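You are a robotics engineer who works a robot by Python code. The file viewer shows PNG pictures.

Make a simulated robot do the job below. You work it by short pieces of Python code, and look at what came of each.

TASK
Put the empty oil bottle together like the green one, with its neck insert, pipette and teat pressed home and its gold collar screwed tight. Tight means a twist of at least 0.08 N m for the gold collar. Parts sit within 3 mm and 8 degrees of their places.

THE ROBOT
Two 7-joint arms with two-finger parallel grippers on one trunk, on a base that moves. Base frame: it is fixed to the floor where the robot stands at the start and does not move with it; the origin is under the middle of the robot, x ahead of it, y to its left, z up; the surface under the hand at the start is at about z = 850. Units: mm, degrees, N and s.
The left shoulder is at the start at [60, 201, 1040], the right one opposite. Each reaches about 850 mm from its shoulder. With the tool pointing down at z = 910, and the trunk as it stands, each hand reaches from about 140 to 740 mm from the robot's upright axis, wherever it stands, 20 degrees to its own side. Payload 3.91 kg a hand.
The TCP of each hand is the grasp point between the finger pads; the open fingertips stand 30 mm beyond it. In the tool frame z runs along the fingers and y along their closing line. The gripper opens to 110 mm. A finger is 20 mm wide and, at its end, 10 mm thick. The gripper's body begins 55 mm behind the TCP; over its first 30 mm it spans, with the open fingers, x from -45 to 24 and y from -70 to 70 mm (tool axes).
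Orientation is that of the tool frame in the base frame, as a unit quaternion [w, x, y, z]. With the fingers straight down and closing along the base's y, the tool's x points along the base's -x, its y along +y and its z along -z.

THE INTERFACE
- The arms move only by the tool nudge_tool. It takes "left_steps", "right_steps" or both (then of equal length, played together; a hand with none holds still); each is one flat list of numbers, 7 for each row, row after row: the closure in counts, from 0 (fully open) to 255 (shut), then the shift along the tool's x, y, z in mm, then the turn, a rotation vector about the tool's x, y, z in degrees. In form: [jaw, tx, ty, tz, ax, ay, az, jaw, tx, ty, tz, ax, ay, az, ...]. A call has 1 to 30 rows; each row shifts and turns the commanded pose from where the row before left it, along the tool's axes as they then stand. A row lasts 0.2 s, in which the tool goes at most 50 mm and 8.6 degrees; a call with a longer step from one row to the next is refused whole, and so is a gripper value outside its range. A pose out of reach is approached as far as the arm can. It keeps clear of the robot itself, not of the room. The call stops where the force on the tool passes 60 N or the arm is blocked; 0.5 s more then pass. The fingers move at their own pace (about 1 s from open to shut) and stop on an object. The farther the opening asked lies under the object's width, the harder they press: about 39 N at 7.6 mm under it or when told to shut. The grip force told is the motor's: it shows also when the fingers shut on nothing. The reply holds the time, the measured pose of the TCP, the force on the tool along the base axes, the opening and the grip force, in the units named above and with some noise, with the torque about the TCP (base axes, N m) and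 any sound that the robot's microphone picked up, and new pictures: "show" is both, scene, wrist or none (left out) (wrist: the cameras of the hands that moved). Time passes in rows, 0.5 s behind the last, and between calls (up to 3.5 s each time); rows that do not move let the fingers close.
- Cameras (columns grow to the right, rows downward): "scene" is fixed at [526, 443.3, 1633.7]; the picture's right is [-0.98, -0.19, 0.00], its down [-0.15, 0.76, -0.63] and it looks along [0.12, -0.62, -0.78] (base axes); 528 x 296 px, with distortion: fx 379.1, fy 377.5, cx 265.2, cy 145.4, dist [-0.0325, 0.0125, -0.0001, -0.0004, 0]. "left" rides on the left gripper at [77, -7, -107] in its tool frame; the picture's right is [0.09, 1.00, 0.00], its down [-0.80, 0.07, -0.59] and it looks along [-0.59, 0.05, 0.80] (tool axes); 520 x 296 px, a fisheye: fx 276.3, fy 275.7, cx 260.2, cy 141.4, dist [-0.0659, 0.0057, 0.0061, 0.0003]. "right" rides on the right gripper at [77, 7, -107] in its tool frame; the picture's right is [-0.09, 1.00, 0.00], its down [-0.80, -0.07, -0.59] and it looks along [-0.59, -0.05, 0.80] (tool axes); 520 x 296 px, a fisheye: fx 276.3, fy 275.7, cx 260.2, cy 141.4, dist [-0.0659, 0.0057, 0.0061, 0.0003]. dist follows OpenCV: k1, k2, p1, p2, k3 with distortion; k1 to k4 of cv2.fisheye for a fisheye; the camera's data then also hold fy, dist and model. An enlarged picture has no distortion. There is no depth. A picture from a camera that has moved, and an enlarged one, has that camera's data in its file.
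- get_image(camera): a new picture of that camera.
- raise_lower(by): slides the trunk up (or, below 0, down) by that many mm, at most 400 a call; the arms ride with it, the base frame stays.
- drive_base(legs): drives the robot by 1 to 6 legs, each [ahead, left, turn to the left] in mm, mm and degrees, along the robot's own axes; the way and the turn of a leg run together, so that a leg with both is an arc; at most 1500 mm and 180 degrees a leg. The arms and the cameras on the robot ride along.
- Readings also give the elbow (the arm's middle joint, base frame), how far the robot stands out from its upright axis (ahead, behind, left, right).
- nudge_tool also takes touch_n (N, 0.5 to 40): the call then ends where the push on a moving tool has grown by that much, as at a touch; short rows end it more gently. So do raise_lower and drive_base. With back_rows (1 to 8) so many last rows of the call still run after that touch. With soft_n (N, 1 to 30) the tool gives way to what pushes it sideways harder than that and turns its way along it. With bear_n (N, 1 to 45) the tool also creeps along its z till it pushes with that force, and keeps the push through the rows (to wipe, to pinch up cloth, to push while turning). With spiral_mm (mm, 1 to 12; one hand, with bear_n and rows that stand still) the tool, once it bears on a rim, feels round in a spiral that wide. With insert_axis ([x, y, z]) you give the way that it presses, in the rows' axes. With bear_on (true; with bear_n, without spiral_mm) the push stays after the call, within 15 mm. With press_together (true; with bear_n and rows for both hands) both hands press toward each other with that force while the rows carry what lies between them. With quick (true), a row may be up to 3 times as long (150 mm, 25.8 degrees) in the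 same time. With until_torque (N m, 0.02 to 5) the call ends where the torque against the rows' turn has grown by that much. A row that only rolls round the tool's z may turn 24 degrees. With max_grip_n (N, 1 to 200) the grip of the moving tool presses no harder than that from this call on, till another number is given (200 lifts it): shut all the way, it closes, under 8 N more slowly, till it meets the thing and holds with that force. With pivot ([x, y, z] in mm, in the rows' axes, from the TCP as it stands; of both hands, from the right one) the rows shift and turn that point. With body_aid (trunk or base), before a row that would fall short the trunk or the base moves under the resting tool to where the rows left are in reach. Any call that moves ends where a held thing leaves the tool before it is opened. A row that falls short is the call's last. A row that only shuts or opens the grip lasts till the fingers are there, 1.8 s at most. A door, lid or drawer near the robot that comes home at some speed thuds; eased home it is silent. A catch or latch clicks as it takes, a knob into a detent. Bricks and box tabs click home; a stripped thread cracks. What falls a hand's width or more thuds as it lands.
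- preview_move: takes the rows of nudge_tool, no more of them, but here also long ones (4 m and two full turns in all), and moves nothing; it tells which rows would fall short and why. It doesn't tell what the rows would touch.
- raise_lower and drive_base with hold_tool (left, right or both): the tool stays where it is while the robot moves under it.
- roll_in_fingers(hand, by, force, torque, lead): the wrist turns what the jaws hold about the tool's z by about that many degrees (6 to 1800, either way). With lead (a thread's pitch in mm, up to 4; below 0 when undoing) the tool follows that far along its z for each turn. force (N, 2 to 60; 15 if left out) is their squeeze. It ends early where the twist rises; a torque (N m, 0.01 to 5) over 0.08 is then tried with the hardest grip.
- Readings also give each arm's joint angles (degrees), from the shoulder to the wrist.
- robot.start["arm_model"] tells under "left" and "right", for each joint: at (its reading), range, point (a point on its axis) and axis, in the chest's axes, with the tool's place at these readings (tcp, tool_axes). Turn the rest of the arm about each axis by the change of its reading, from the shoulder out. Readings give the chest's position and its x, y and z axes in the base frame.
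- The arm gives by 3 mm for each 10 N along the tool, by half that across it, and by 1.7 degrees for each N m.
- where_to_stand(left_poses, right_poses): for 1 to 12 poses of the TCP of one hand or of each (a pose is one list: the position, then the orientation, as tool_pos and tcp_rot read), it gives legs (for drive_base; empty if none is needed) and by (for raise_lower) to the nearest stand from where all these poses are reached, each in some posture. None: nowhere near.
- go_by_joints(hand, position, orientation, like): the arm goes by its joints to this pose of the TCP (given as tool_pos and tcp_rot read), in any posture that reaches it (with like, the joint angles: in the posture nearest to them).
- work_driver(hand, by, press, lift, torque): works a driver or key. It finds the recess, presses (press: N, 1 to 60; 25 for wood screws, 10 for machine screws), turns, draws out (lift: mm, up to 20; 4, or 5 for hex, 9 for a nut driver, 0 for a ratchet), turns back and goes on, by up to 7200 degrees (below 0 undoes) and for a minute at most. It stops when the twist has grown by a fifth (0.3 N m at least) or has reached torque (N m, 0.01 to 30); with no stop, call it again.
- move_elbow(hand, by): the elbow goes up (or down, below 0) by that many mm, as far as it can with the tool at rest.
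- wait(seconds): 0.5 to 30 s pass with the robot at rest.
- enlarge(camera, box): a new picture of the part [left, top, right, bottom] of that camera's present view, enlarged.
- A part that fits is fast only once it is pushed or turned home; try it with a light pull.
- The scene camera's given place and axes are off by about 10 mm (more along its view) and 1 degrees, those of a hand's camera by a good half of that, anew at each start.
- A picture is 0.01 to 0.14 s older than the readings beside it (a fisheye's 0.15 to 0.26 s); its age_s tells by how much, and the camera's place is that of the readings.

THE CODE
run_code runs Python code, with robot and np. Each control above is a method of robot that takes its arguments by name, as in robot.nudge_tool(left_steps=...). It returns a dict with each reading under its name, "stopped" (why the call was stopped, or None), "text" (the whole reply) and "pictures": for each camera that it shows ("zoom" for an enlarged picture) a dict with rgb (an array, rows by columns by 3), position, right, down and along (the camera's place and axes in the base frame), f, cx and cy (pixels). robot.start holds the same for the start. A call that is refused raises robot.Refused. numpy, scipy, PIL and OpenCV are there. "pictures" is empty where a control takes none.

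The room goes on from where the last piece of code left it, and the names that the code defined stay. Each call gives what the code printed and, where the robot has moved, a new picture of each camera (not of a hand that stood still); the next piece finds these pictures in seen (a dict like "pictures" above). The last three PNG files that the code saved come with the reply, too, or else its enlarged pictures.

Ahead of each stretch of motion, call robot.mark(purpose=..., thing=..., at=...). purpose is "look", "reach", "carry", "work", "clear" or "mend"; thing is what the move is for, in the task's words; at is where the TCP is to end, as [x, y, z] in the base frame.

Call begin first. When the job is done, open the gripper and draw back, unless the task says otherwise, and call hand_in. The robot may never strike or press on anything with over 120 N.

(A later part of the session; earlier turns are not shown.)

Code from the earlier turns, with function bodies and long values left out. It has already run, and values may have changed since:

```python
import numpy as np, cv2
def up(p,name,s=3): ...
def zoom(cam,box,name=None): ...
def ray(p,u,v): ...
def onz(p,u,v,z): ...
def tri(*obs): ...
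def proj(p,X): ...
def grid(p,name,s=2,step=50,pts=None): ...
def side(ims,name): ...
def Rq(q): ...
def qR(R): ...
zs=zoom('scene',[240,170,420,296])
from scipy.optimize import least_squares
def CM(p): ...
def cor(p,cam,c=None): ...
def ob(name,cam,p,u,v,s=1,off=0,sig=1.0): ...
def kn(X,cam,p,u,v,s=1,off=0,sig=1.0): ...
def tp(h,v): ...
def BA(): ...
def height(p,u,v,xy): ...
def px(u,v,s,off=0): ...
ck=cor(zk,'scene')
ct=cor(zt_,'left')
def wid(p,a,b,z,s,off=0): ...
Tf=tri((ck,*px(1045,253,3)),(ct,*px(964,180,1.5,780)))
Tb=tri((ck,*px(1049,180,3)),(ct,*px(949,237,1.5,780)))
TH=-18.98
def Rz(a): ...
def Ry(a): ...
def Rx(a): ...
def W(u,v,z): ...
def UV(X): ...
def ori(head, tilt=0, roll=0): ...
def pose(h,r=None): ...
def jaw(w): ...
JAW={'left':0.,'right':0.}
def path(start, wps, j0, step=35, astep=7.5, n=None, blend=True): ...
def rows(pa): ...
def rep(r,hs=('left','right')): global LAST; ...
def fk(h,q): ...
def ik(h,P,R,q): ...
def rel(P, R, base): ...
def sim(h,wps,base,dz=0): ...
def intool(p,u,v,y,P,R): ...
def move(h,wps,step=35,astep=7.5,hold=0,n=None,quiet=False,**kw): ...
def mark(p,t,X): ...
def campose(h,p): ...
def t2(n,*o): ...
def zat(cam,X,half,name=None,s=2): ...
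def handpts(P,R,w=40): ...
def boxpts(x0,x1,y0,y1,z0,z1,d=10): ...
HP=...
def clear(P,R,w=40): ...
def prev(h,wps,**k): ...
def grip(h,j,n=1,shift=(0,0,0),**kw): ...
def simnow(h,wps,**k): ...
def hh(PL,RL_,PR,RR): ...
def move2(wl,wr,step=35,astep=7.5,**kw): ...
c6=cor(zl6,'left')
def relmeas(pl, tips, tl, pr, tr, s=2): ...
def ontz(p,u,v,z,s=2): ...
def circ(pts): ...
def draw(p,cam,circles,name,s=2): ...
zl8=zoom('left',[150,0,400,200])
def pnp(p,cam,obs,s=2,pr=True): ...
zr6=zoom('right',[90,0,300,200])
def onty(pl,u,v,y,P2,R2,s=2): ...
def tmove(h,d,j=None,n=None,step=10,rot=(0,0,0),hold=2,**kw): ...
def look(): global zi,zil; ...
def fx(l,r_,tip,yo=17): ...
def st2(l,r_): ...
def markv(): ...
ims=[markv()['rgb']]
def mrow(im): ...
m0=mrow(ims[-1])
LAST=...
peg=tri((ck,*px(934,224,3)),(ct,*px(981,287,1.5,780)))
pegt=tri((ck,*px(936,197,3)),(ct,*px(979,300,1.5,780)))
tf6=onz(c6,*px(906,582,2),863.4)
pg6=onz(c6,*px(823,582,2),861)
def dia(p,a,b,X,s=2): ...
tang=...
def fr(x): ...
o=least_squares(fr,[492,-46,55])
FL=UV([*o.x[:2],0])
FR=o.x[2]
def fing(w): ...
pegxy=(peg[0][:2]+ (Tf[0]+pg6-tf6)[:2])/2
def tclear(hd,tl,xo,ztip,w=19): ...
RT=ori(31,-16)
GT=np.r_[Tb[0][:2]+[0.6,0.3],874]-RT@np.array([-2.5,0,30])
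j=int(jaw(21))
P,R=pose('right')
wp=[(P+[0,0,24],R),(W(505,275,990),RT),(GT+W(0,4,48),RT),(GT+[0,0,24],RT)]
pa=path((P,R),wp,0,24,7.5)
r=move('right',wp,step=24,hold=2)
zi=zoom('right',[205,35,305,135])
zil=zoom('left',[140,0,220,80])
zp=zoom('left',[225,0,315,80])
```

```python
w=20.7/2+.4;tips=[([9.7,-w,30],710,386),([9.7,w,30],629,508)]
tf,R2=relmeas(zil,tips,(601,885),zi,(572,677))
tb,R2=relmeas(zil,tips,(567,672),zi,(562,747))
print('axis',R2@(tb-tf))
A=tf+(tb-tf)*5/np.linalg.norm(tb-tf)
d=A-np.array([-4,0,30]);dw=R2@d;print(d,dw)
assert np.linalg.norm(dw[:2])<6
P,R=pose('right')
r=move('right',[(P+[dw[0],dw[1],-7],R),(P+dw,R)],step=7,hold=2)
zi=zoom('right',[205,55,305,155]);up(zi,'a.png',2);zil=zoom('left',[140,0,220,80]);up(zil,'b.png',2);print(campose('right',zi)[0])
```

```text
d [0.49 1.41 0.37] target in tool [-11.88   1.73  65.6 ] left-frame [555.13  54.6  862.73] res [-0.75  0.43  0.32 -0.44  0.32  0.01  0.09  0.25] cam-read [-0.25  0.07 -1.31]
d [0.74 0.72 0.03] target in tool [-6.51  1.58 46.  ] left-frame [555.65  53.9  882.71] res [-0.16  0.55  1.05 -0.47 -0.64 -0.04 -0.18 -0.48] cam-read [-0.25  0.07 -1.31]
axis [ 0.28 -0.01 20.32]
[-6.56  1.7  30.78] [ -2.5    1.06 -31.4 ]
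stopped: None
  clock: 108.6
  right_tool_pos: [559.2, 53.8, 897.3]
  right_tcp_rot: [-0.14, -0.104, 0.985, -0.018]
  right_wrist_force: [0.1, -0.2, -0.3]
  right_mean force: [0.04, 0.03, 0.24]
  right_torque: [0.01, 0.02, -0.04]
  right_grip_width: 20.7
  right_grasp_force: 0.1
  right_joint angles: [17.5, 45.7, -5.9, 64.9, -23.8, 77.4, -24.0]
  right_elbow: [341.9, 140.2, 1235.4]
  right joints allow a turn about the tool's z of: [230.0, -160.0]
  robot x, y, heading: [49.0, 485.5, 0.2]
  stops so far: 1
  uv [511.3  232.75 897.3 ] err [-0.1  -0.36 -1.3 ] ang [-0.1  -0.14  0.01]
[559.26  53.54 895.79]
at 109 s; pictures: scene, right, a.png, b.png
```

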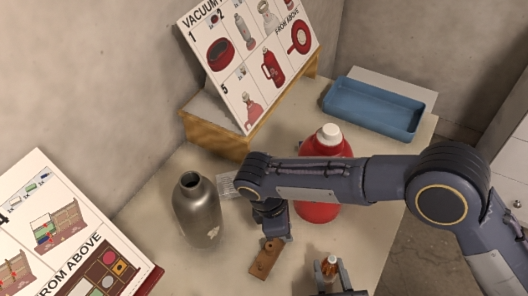

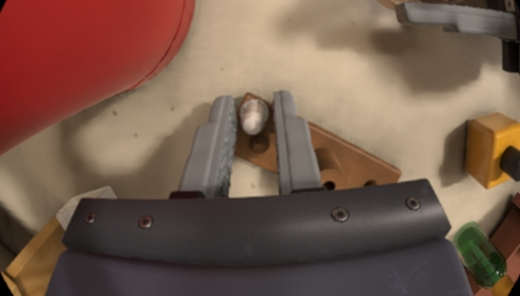

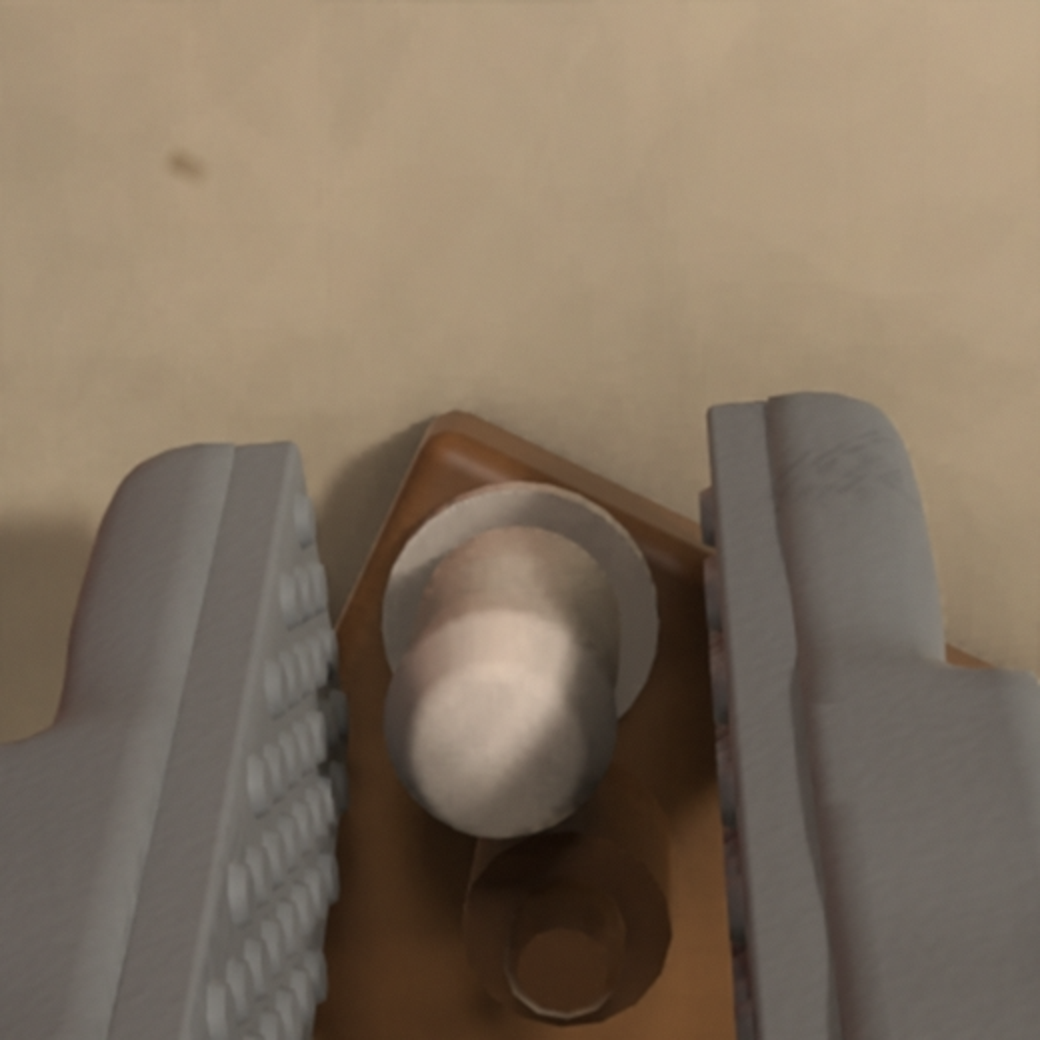

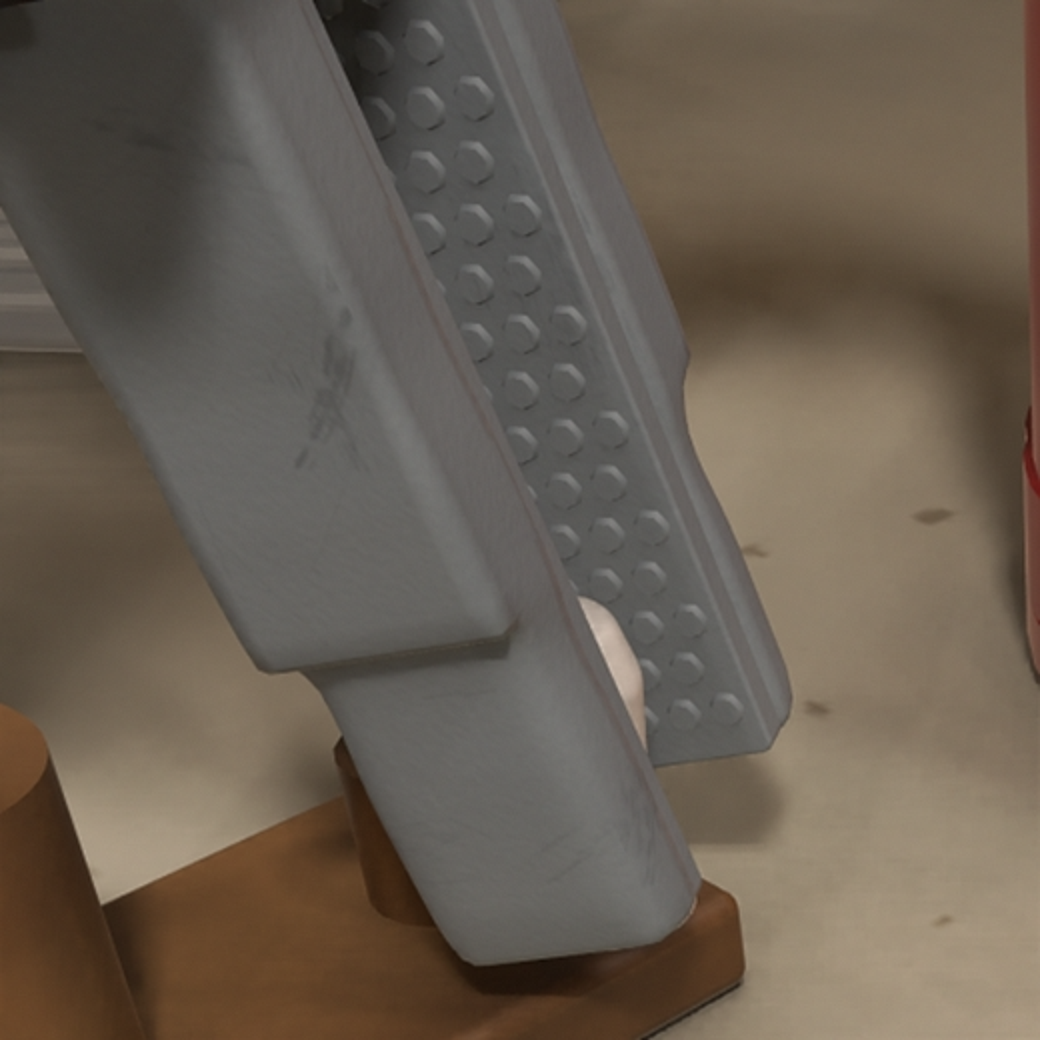

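```python
tips=[([9.7,-w,30],770,752),([9.7,w,30],702,887)]
tf,R2=relmeas(zil,tips,(601,885),zi,(520,619))
tb,R2=relmeas(zil,tips,(567,672),zi,(501,724))
gap=(R2@(np.array([-10,0,30])-tf))[2];print('lowest corner over flange',gap)
up_=R2.T@np.array([0,0,max(0,1.5-gap)])
pre=[int(JAW['right']),float(up_[0]),float((tf[1]+tb[1])/2),float(up_[2]),0,0,0] if gap<1.0 else []
r=robot.nudge_tool(right_steps=pre+[255,0,0,0,0,0,0]*3,max_grip_n=24);JAW['right']=255;rep(r,('right',))
zi=zoom('right',[205,55,305,155]);up(zi,'a.png',2);zil=zoom('left',[140,0,220,80]);up(zil,'b.png',2);print(campose('right',zi)[0])
```

```text
d [0.54 1.58 1.47] target in tool [-5.81 -0.75 35.17] left-frame [555.92  53.34 861.86] res [-0.71  0.66  0.04 -0.69  0.47  0.05  0.1   0.3 ] cam-read [ 0.06 -0.26 -1.51]
d [0.82 0.92 1.02] target in tool [-0.19 -0.82 15.29] left-frame [556.29  52.74 882.07] res [-0.35  0.79  0.5  -0.71 -0.09 -0.01 -0.02 -0.05] cam-read [ 0.06 -0.26 -1.51]
lowest corner over flange 3.806272987222226
stopped: None
  clock: 110.2
  right_tool_pos: [559.4, 53.7, 897.1]
  right_tcp_rot: [-0.142, -0.104, 0.984, -0.017]
  right_wrist_force: [0.0, 0.4, 0.4]
  right_mean force: [0.02, 0.04, 0.21]
  right_torque: [-0.01, -0.03, -0.02]
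  right_grip_width: 10.9
  right_grasp_force: 22.7
  right_joint angles: [17.4, 45.9, -6.0, 64.6, -23.9, 77.7, -24.0]
  right_elbow: [344.7, 135.5, 1236.1]
  right joints allow a turn about the tool's z of: [230.0, -160.0]
  robot x, y, heading: [49.0, 485.5, 0.2]
  stops so far: 1
[558.75  53.06 895.21]
at 110 s; pictures: scene, right, a.png, b.png
```

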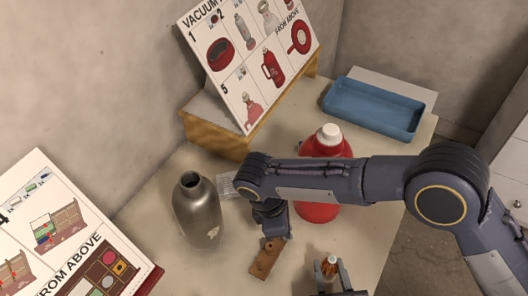

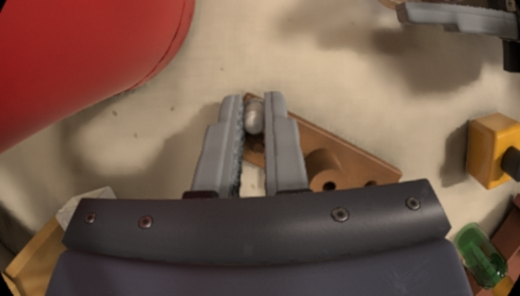

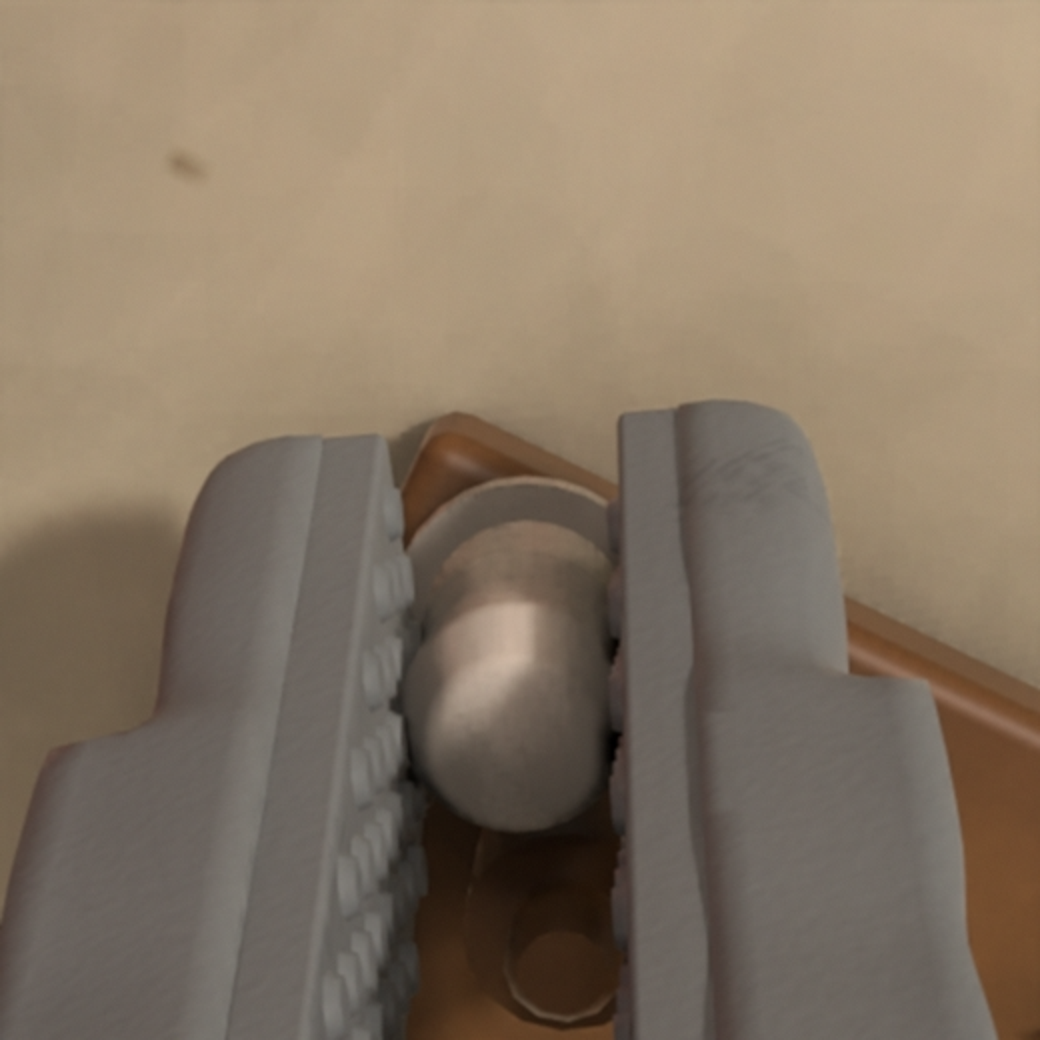

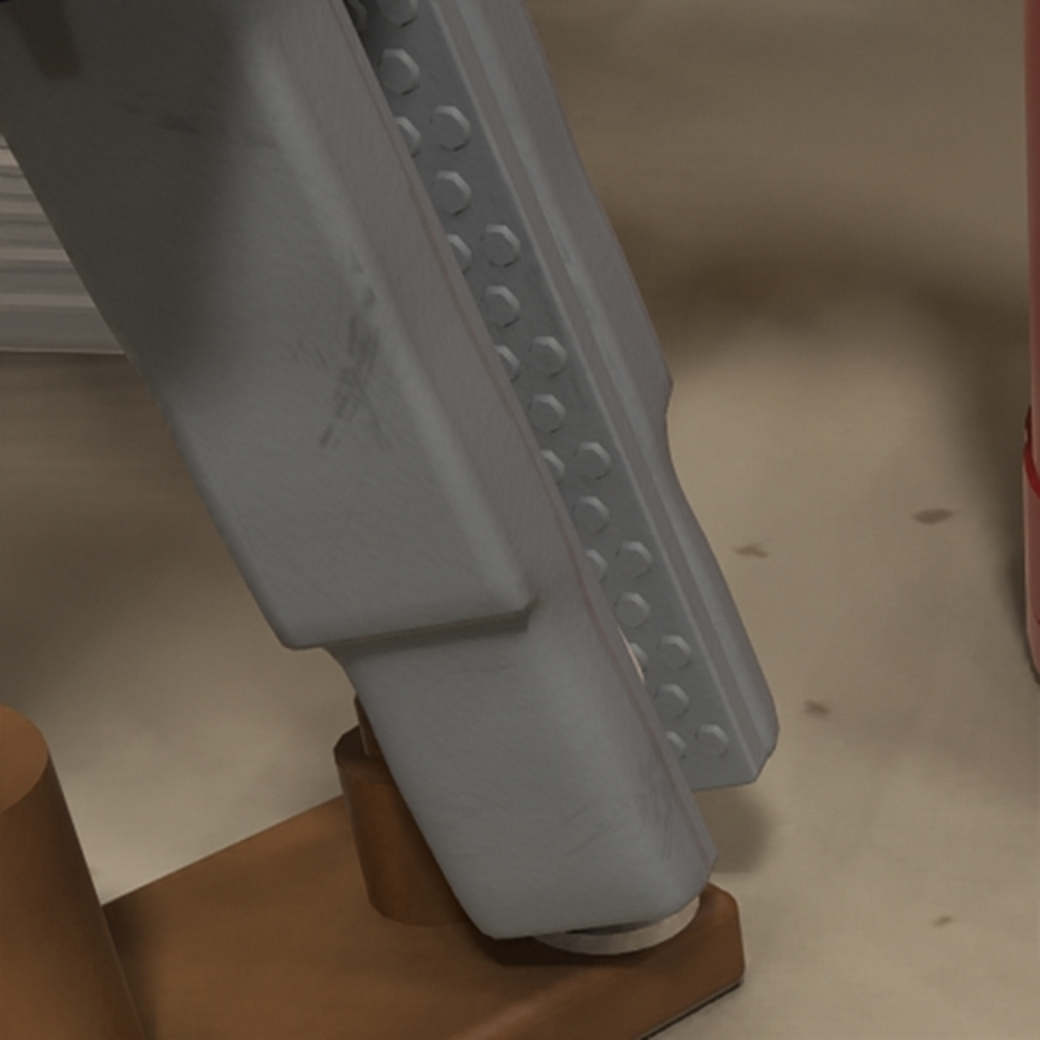

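```python
P,R=pose('right');TB=np.array([-6.05,-0.2,37.1]);STUB=np.array([457.6,130.3,953.5])
H=STUB+[0,0,7]-R@TB
mark('carry','teat',H-[0,0,15])
wp=[(P+[-1.5,0,28],R),(W(500,268,985),R),(H+[22,-3,8],R),(H,R)]
pa=path((P,R),wp,0,22,7.5);print([clear(a,b,11)['flask'] for a,b,_ in pa],hh(*pose('left'),H-[0,0,15],R))
r=move('right',wp,step=22,hold=3)
BOXR=[205,55,305,155];BOXL=[205,0,335,80];look()
```

```text
[23, 24, 27, 33, 40, 42, 40, 41, 45, 51, 57] 31
stopped: None
  clock: 112.9
  right_tool_pos: [461.4, 131.8, 996.5]
  right_tcp_rot: [-0.143, -0.104, 0.984, -0.018]
  right_wrist_force: [0.2, 0.1, -0.8]
  right_mean force: [-0.14, 0.07, -0.01]
  right_torque: [0.02, 0.01, -0.03]
  right_grip_width: 10.9
  right_grasp_force: 22.6
  right_joint angles: [7.1, 21.5, -5.5, 91.2, -24.4, 80.1, -14.3]
  right_elbow: [235.5, 163.4, 1329.1]
  right joints allow a turn about the tool's z of: [240.0, -170.0]
  robot x, y, heading: [49.0, 485.5, 0.2]
  stops so far: 1
  uv [393.45 274.7  996.5 ] err [-0.72  0.18 -1.29] ang [-0.12  0.1   0.01]
campose [461.98 130.56 995.98]
at 113 s; pictures: scene, right, a.png, b.png
```

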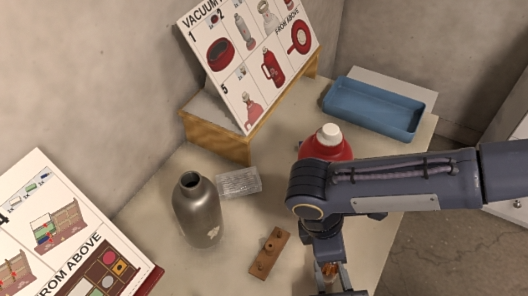

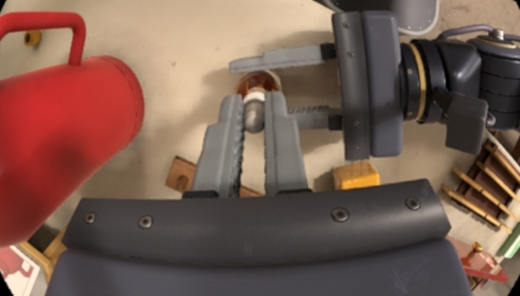

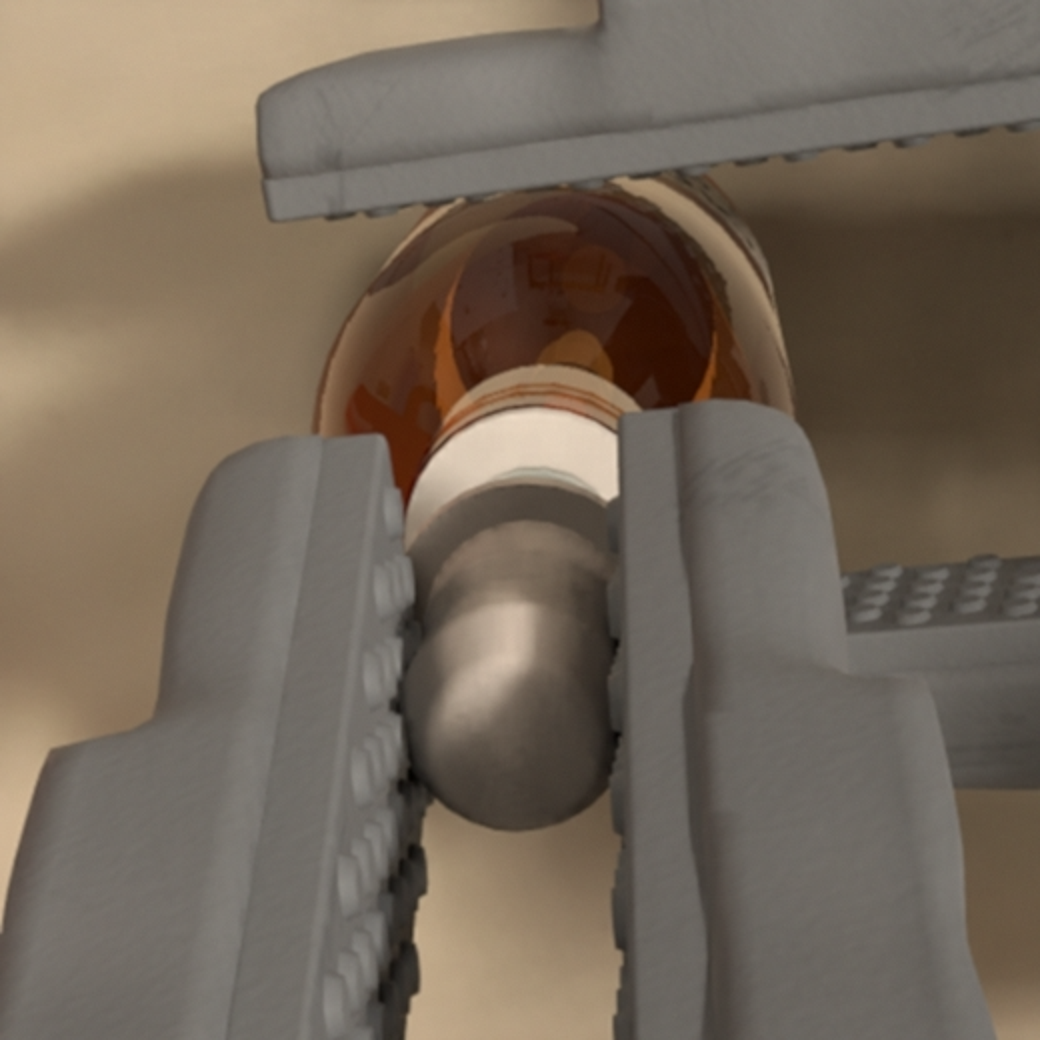

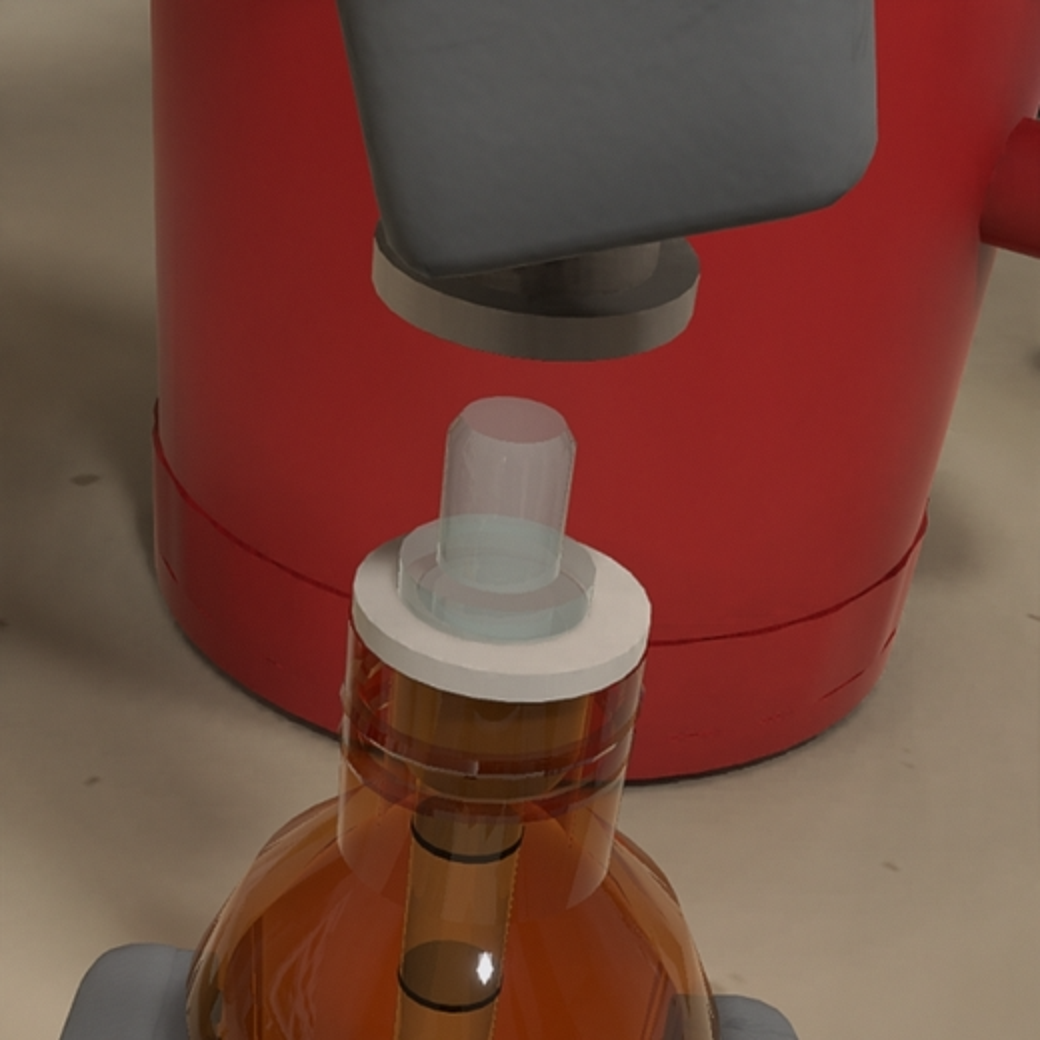

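```python
def fitc(lp,rp,z0,d0=None):
    cl=cor(zil,'left');cr=cor(zi,'right')
    def res(x):
        o=[np.linalg.norm(onz(c,*px(u,v,2),x[2])[:2]-x[:2])-x[3]/2 for c,ps in((cl,lp),(cr,rp)) for u,v in ps]
        return o+([(x[3]-d0)*.5] if d0 else [])
    o=least_squares(res,[457,130,z0,d0 or 16]);print(o.x,'res',o.fun);return o.x[:3]
a=fitc([(374,243),(700,272),(540,316),(450,297),(640,311)],[(530,485),(460,502),(590,495),(420,540)],962)
b=fitc([(354,585),(651,610),(505,673),(420,655),(600,665)],[(535,409),(470,430),(600,420),(425,477),(408,520)],943)
c_=fitc([(400,555),(596,573),(497,612),(497,516)],[(535,471),(500,479),(575,479)],945)
s_=height(cor(zil,'left'),*px(513,419,2),c_);print('stub top',s_,'offset',s_-a)
```

```text
[458.8  129.61 961.66  17.58] res [-0.15 -0.84  0.12  0.19 -0.36  0.35  0.32  0.43 -0.05]
[458.29 129.36 943.27  18.26] res [-0.08 -1.09 -0.13  0.28 -0.41  0.55  0.36  0.6   0.05 -0.13]
[458.71 129.04 944.6   11.84] res [ 0.29 -0.94 -0.42 -0.17  0.44  0.33  0.46]
stub top [459.41 129.2  952.72] offset [ 0.62 -0.41 -8.94]
at 113 s; pictures: none, as the robot has not moved
```

```python
def wrows(steps,j=255):
    R=pose('right')[1];o=[]
    for s in steps:o+=[j,*[float(x) for x in R.T@np.array(s,float)],0,0,0]
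    return o
mark('work','teat',pose('right')[0]-[0,0,15])
r=robot.nudge_tool(right_steps=wrows([(0.3,-0.3,-2),(0,0,-2)]+[(0,0,-1)]*15),touch_n=5);rep(r)
r=robot.wait(seconds=0.5);rep(r,('right',));look()
```

```text
stopped: stopped in row 15 (right hand): the force on the tool changed by as much as was asked; the commanded pose now lies on the row's line, as far along as the tool got
  clock: 116.5
  left_tool_pos: [454.0, 140.2, 896.2]
  left_tcp_rot: [0.38, 0.621, -0.469, 0.5]
  left_wrist_force: [0.3, 0.6, 0.7]
  left_torque: [-0.02, -0.03, -0.01]
  left_grip_width: 35.6
  left_grasp_force: 39.2
  left_joint angles: [-37.7, 76.5, 11.6, 88.0, 147.8, 39.4, -7.7]
  left_elbow: [372.3, 528.5, 1181.1]
  right_tool_pos: [461.1, 131.9, 982.4]
  right_tcp_rot: [-0.139, -0.103, 0.985, -0.017]
  right_wrist_force: [-0.5, -1.3, 0.6]
  right_torque: [-0.04, 0.05, 0.0]
  right_grip_width: 10.9
  right_grasp_force: 22.6
  right_joint angles: [7.7, 22.4, -5.7, 92.7, -24.6, 77.2, -14.1]
  right_elbow: [238.9, 165.5, 1330.2]
  right joints allow a turn about the tool's z of: [240.0, -170.0]
  robot x, y, heading: [49.0, 485.5, 0.2]
  heard: snap
  stops so far: 1
  stopped in row 15 (right hand): the force on the tool changed by as much as was asked; the commanded pose now lies on the row's line, as far along as the tool got
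stopped: None
  clock: 117.0
  right_tool_pos: [461.0, 131.9, 982.4]
  right_tcp_rot: [-0.139, -0.103, 0.985, -0.017]
  right_wrist_force: [0.0, -0.2, 0.2]
  right_mean force: [-0.23, -0.54, 0.51]
  right_torque: [-0.05, -0.03, 0.0]
  right_grip_width: 10.9
  right_grasp_force: 23.1
  right_joint angles: [7.7, 22.4, -5.7, 92.7, -24.6, 77.2, -14.1]
  right_elbow: [238.9, 165.5, 1330.2]
  robot x, y, heading: [49.0, 485.5, 0.2]
  stops so far: 1
campose [461.44 130.99 981.16]
at 117 s; pictures: scene, right, a.png, b.png
```

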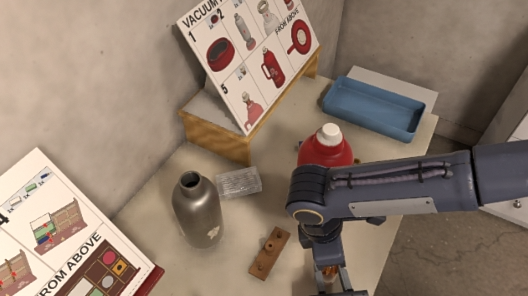

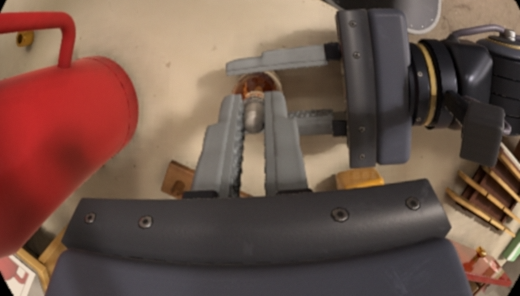

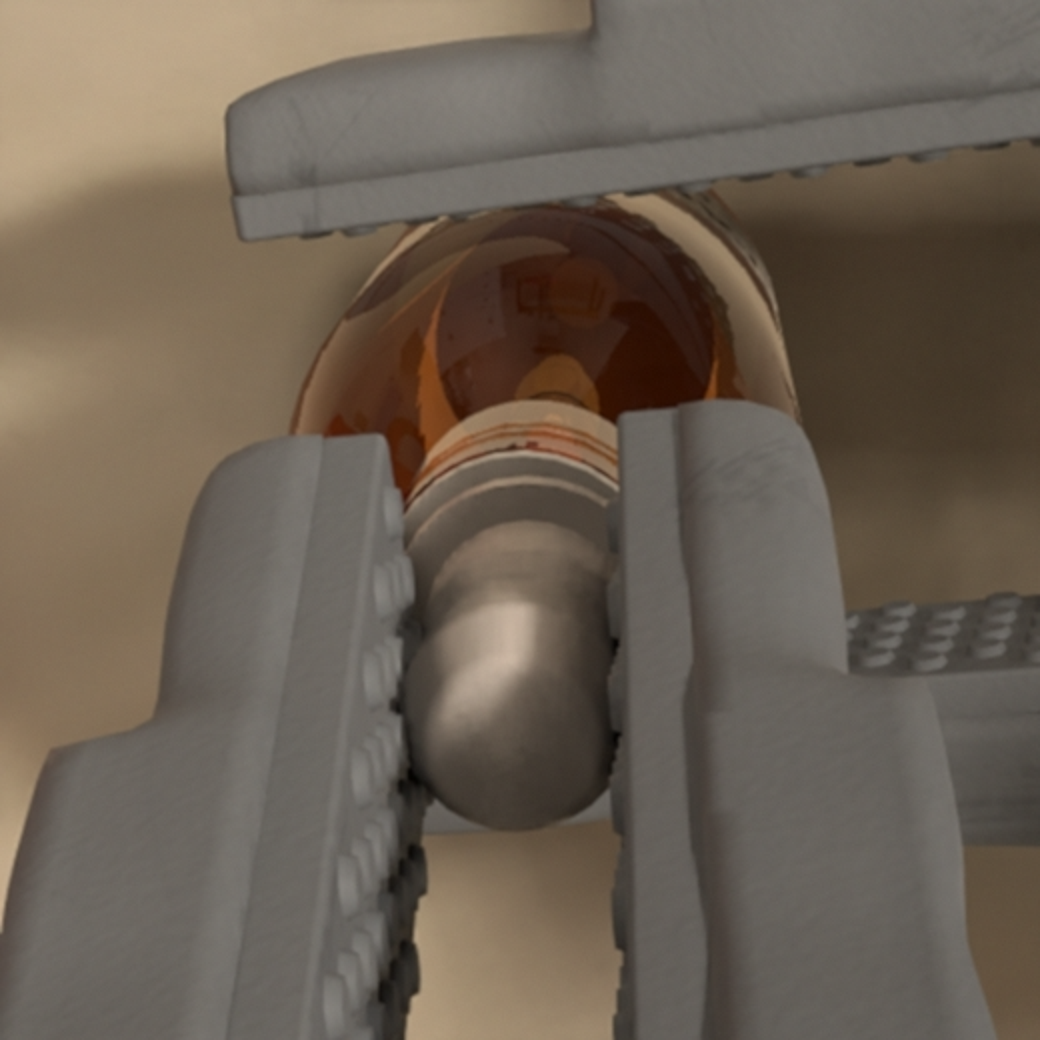

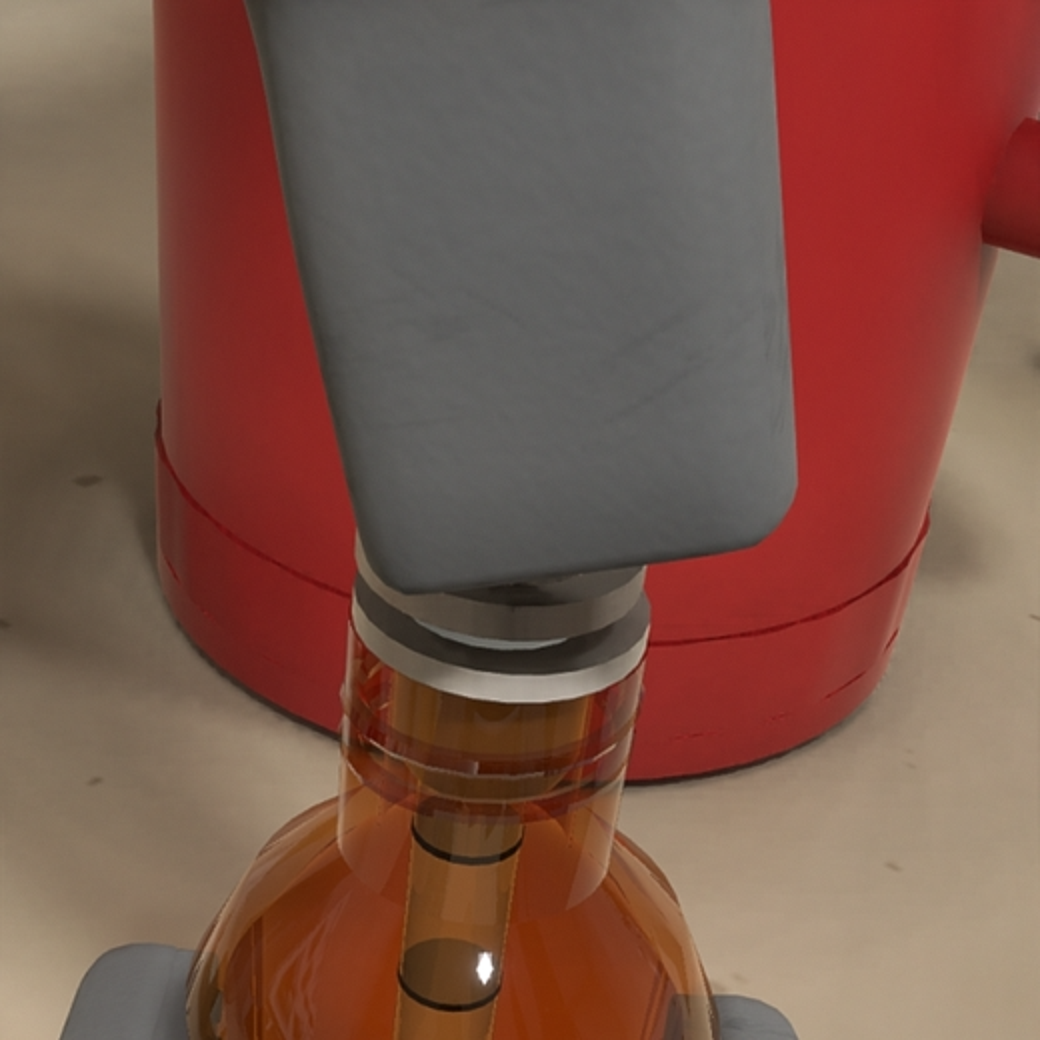

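```python
r=robot.nudge_tool(right_steps=wrows([(-0.05,0,-1)]*9),touch_n=15);rep(r,('right',))
ims=[markv()['rgb']]
r=robot.nudge_tool(right_steps=wrows([(0,0,0.6)]*5+[(0,0,0)]*2),touch_n=2.5);rep(r,('right',))
ims.append(markv()['rgb']);side(ims,'c.png');print([mrow(i) for i in ims]);look()
```

```text
stopped: stopped in row 7 (right hand): the force on the tool changed by as much as was asked; the commanded pose now lies on the row's line, as far along as the tool got
  clock: 118.8
  right_tool_pos: [460.9, 132.7, 981.8]
  right_tcp_rot: [-0.144, -0.102, 0.984, -0.018]
  right_wrist_force: [-2.5, -0.6, 1.7]
  right_torque: [-0.05, 0.09, 0.01]
  right_grip_width: 10.9
  right_grasp_force: 22.8
  right_joint angles: [7.6, 22.9, -5.8, 92.1, -24.6, 77.9, -14.1]
  right_elbow: [244.6, 164.8, 1324.5]
  right joints allow a turn about the tool's z of: [240.0, -170.0]
  robot x, y, heading: [49.0, 485.5, 0.2]
  stops so far: 1
  stopped in row 7 (right hand): the force on the tool changed by as much as was asked; the commanded pose now lies on the row's line, as far along as the tool got
stopped: stopped in row 5 (right hand): the force on the tool changed by as much as was asked; the commanded pose now lies on the row's line, as far along as the tool got
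  clock: 120.4
  right_tool_pos: [461.3, 131.9, 983.4]
  right_tcp_rot: [-0.141, -0.104, 0.984, -0.017]
  right_wrist_force: [-0.3, -0.2, 1.3]
  right_torque: [-0.03, 0.08, 0.0]
  right_grip_width: 10.9
  right_grasp_force: 22.5
  right_joint angles: [7.6, 22.5, -5.7, 92.4, -24.5, 77.6, -14.1]
  right_elbow: [242.1, 163.5, 1328.9]
  right joints allow a turn about the tool's z of: [240.0, -170.0]
  robot x, y, heading: [49.0, 485.5, 0.2]
  stops so far: 1
  stopped in row 5 (right hand): the force on the tool changed by as much as was asked; the commanded pose now lies on the row's line, as far along as the tool got
[np.int64(439), np.int64(427)]
campose [462.1  132.32 982.17]
at 120 s; pictures: scene, c.png, a.png, b.png
```

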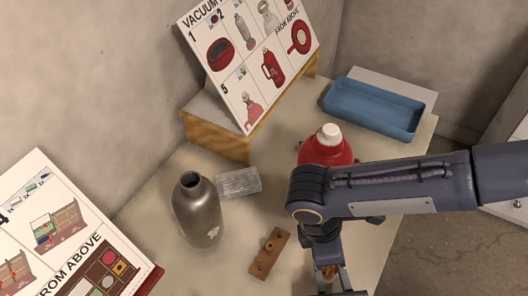

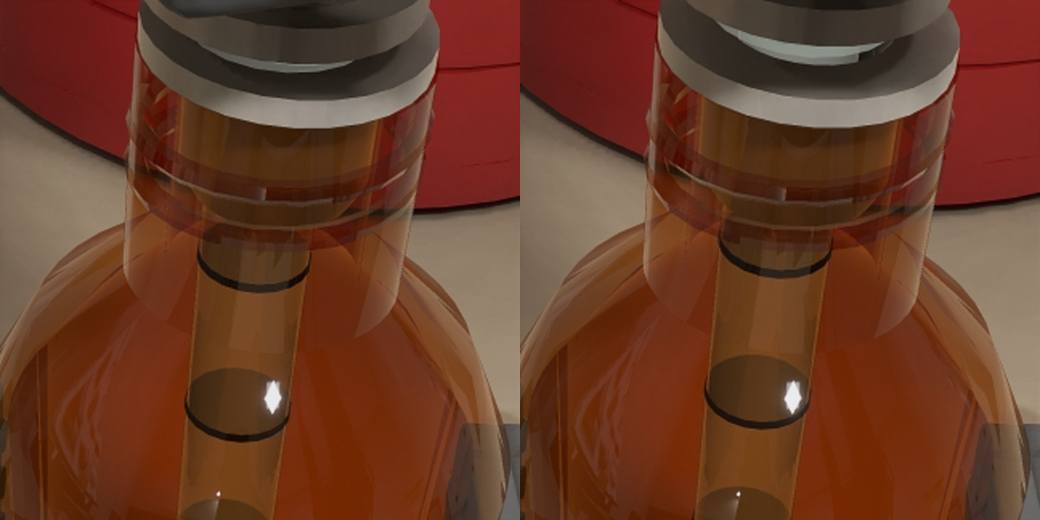

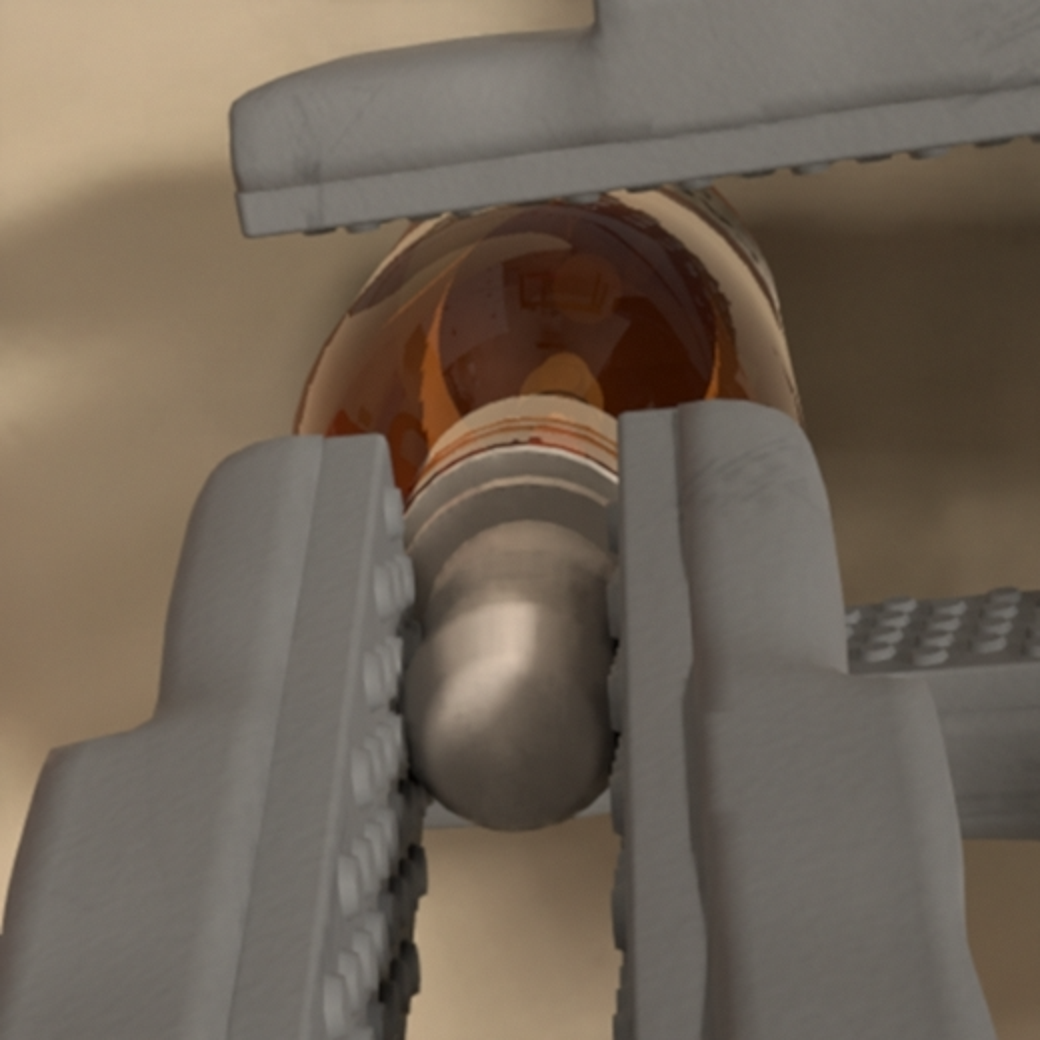

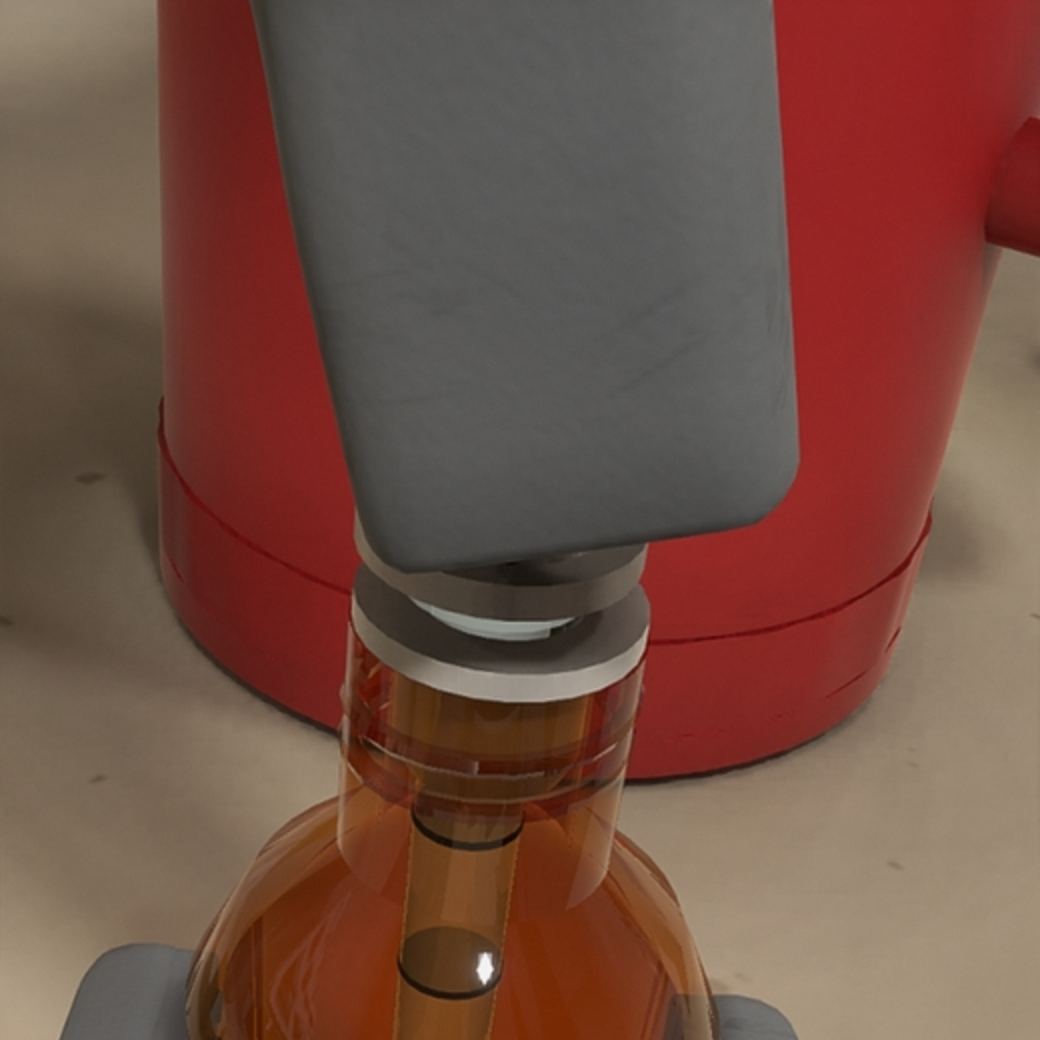

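```python
r=robot.nudge_tool(right_steps=wrows([(-0.8,-0.3,-0.3)]+[(0,0,0)]*2));rep(r,('right',))
ims=[markv()['rgb']]
r=robot.nudge_tool(right_steps=wrows([(-0.12,-0.03,-0.8)]*9),touch_n=12);rep(r,('right',))
ims.append(markv()['rgb']);side(ims,'c.png');print([mrow(i) for i in ims]);look()
```

```text
stopped: None
  clock: 121.0
  right_tool_pos: [462.1, 132.4, 982.7]
  right_tcp_rot: [-0.141, -0.103, 0.985, -0.017]
  right_wrist_force: [-0.2, -1.1, 0.4]
  right_mean force: [-0.2, -1.37, 0.25]
  right_torque: [-0.01, 0.0, 0.01]
  right_grip_width: 10.9
  right_grasp_force: 22.2
  right_joint angles: [7.6, 22.5, -5.7, 92.6, -24.6, 77.3, -13.9]
  right_elbow: [242.1, 163.5, 1328.9]
  right joints allow a turn about the tool's z of: [240.0, -170.0]
  robot x, y, heading: [49.0, 485.5, 0.2]
  stops so far: 1
stopped: stopped in row 8 (right hand): the force on the tool changed by as much as was asked; the commanded pose now lies on the row's line, as far along as the tool got
  clock: 123.2
  right_tool_pos: [461.6, 132.1, 982.5]
  right_tcp_rot: [-0.14, -0.103, 0.985, -0.017]
  right_wrist_force: [-0.4, -0.9, 0.3]
  right_torque: [-0.07, -0.01, 0.03]
  right_grip_width: 10.9
  right_grasp_force: 23.1
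  right_joint angles: [7.6, 22.4, -5.7, 92.7, -24.5, 77.3, -14.1]
  right_elbow: [239.3, 162.9, 1329.5]
  right joints allow a turn about the tool's z of: [240.0, -170.0]
  robot x, y, heading: [49.0, 485.5, 0.2]
  stops so far: 1
  stopped in row 8 (right hand): the force on the tool changed by as much as was asked; the commanded pose now lies on the row's line, as far along as the tool got
[np.int64(438), np.int64(444)]
campose [461.07 131.78 981.97]
at 123 s; pictures: scene, c.png, a.png, b.png
```

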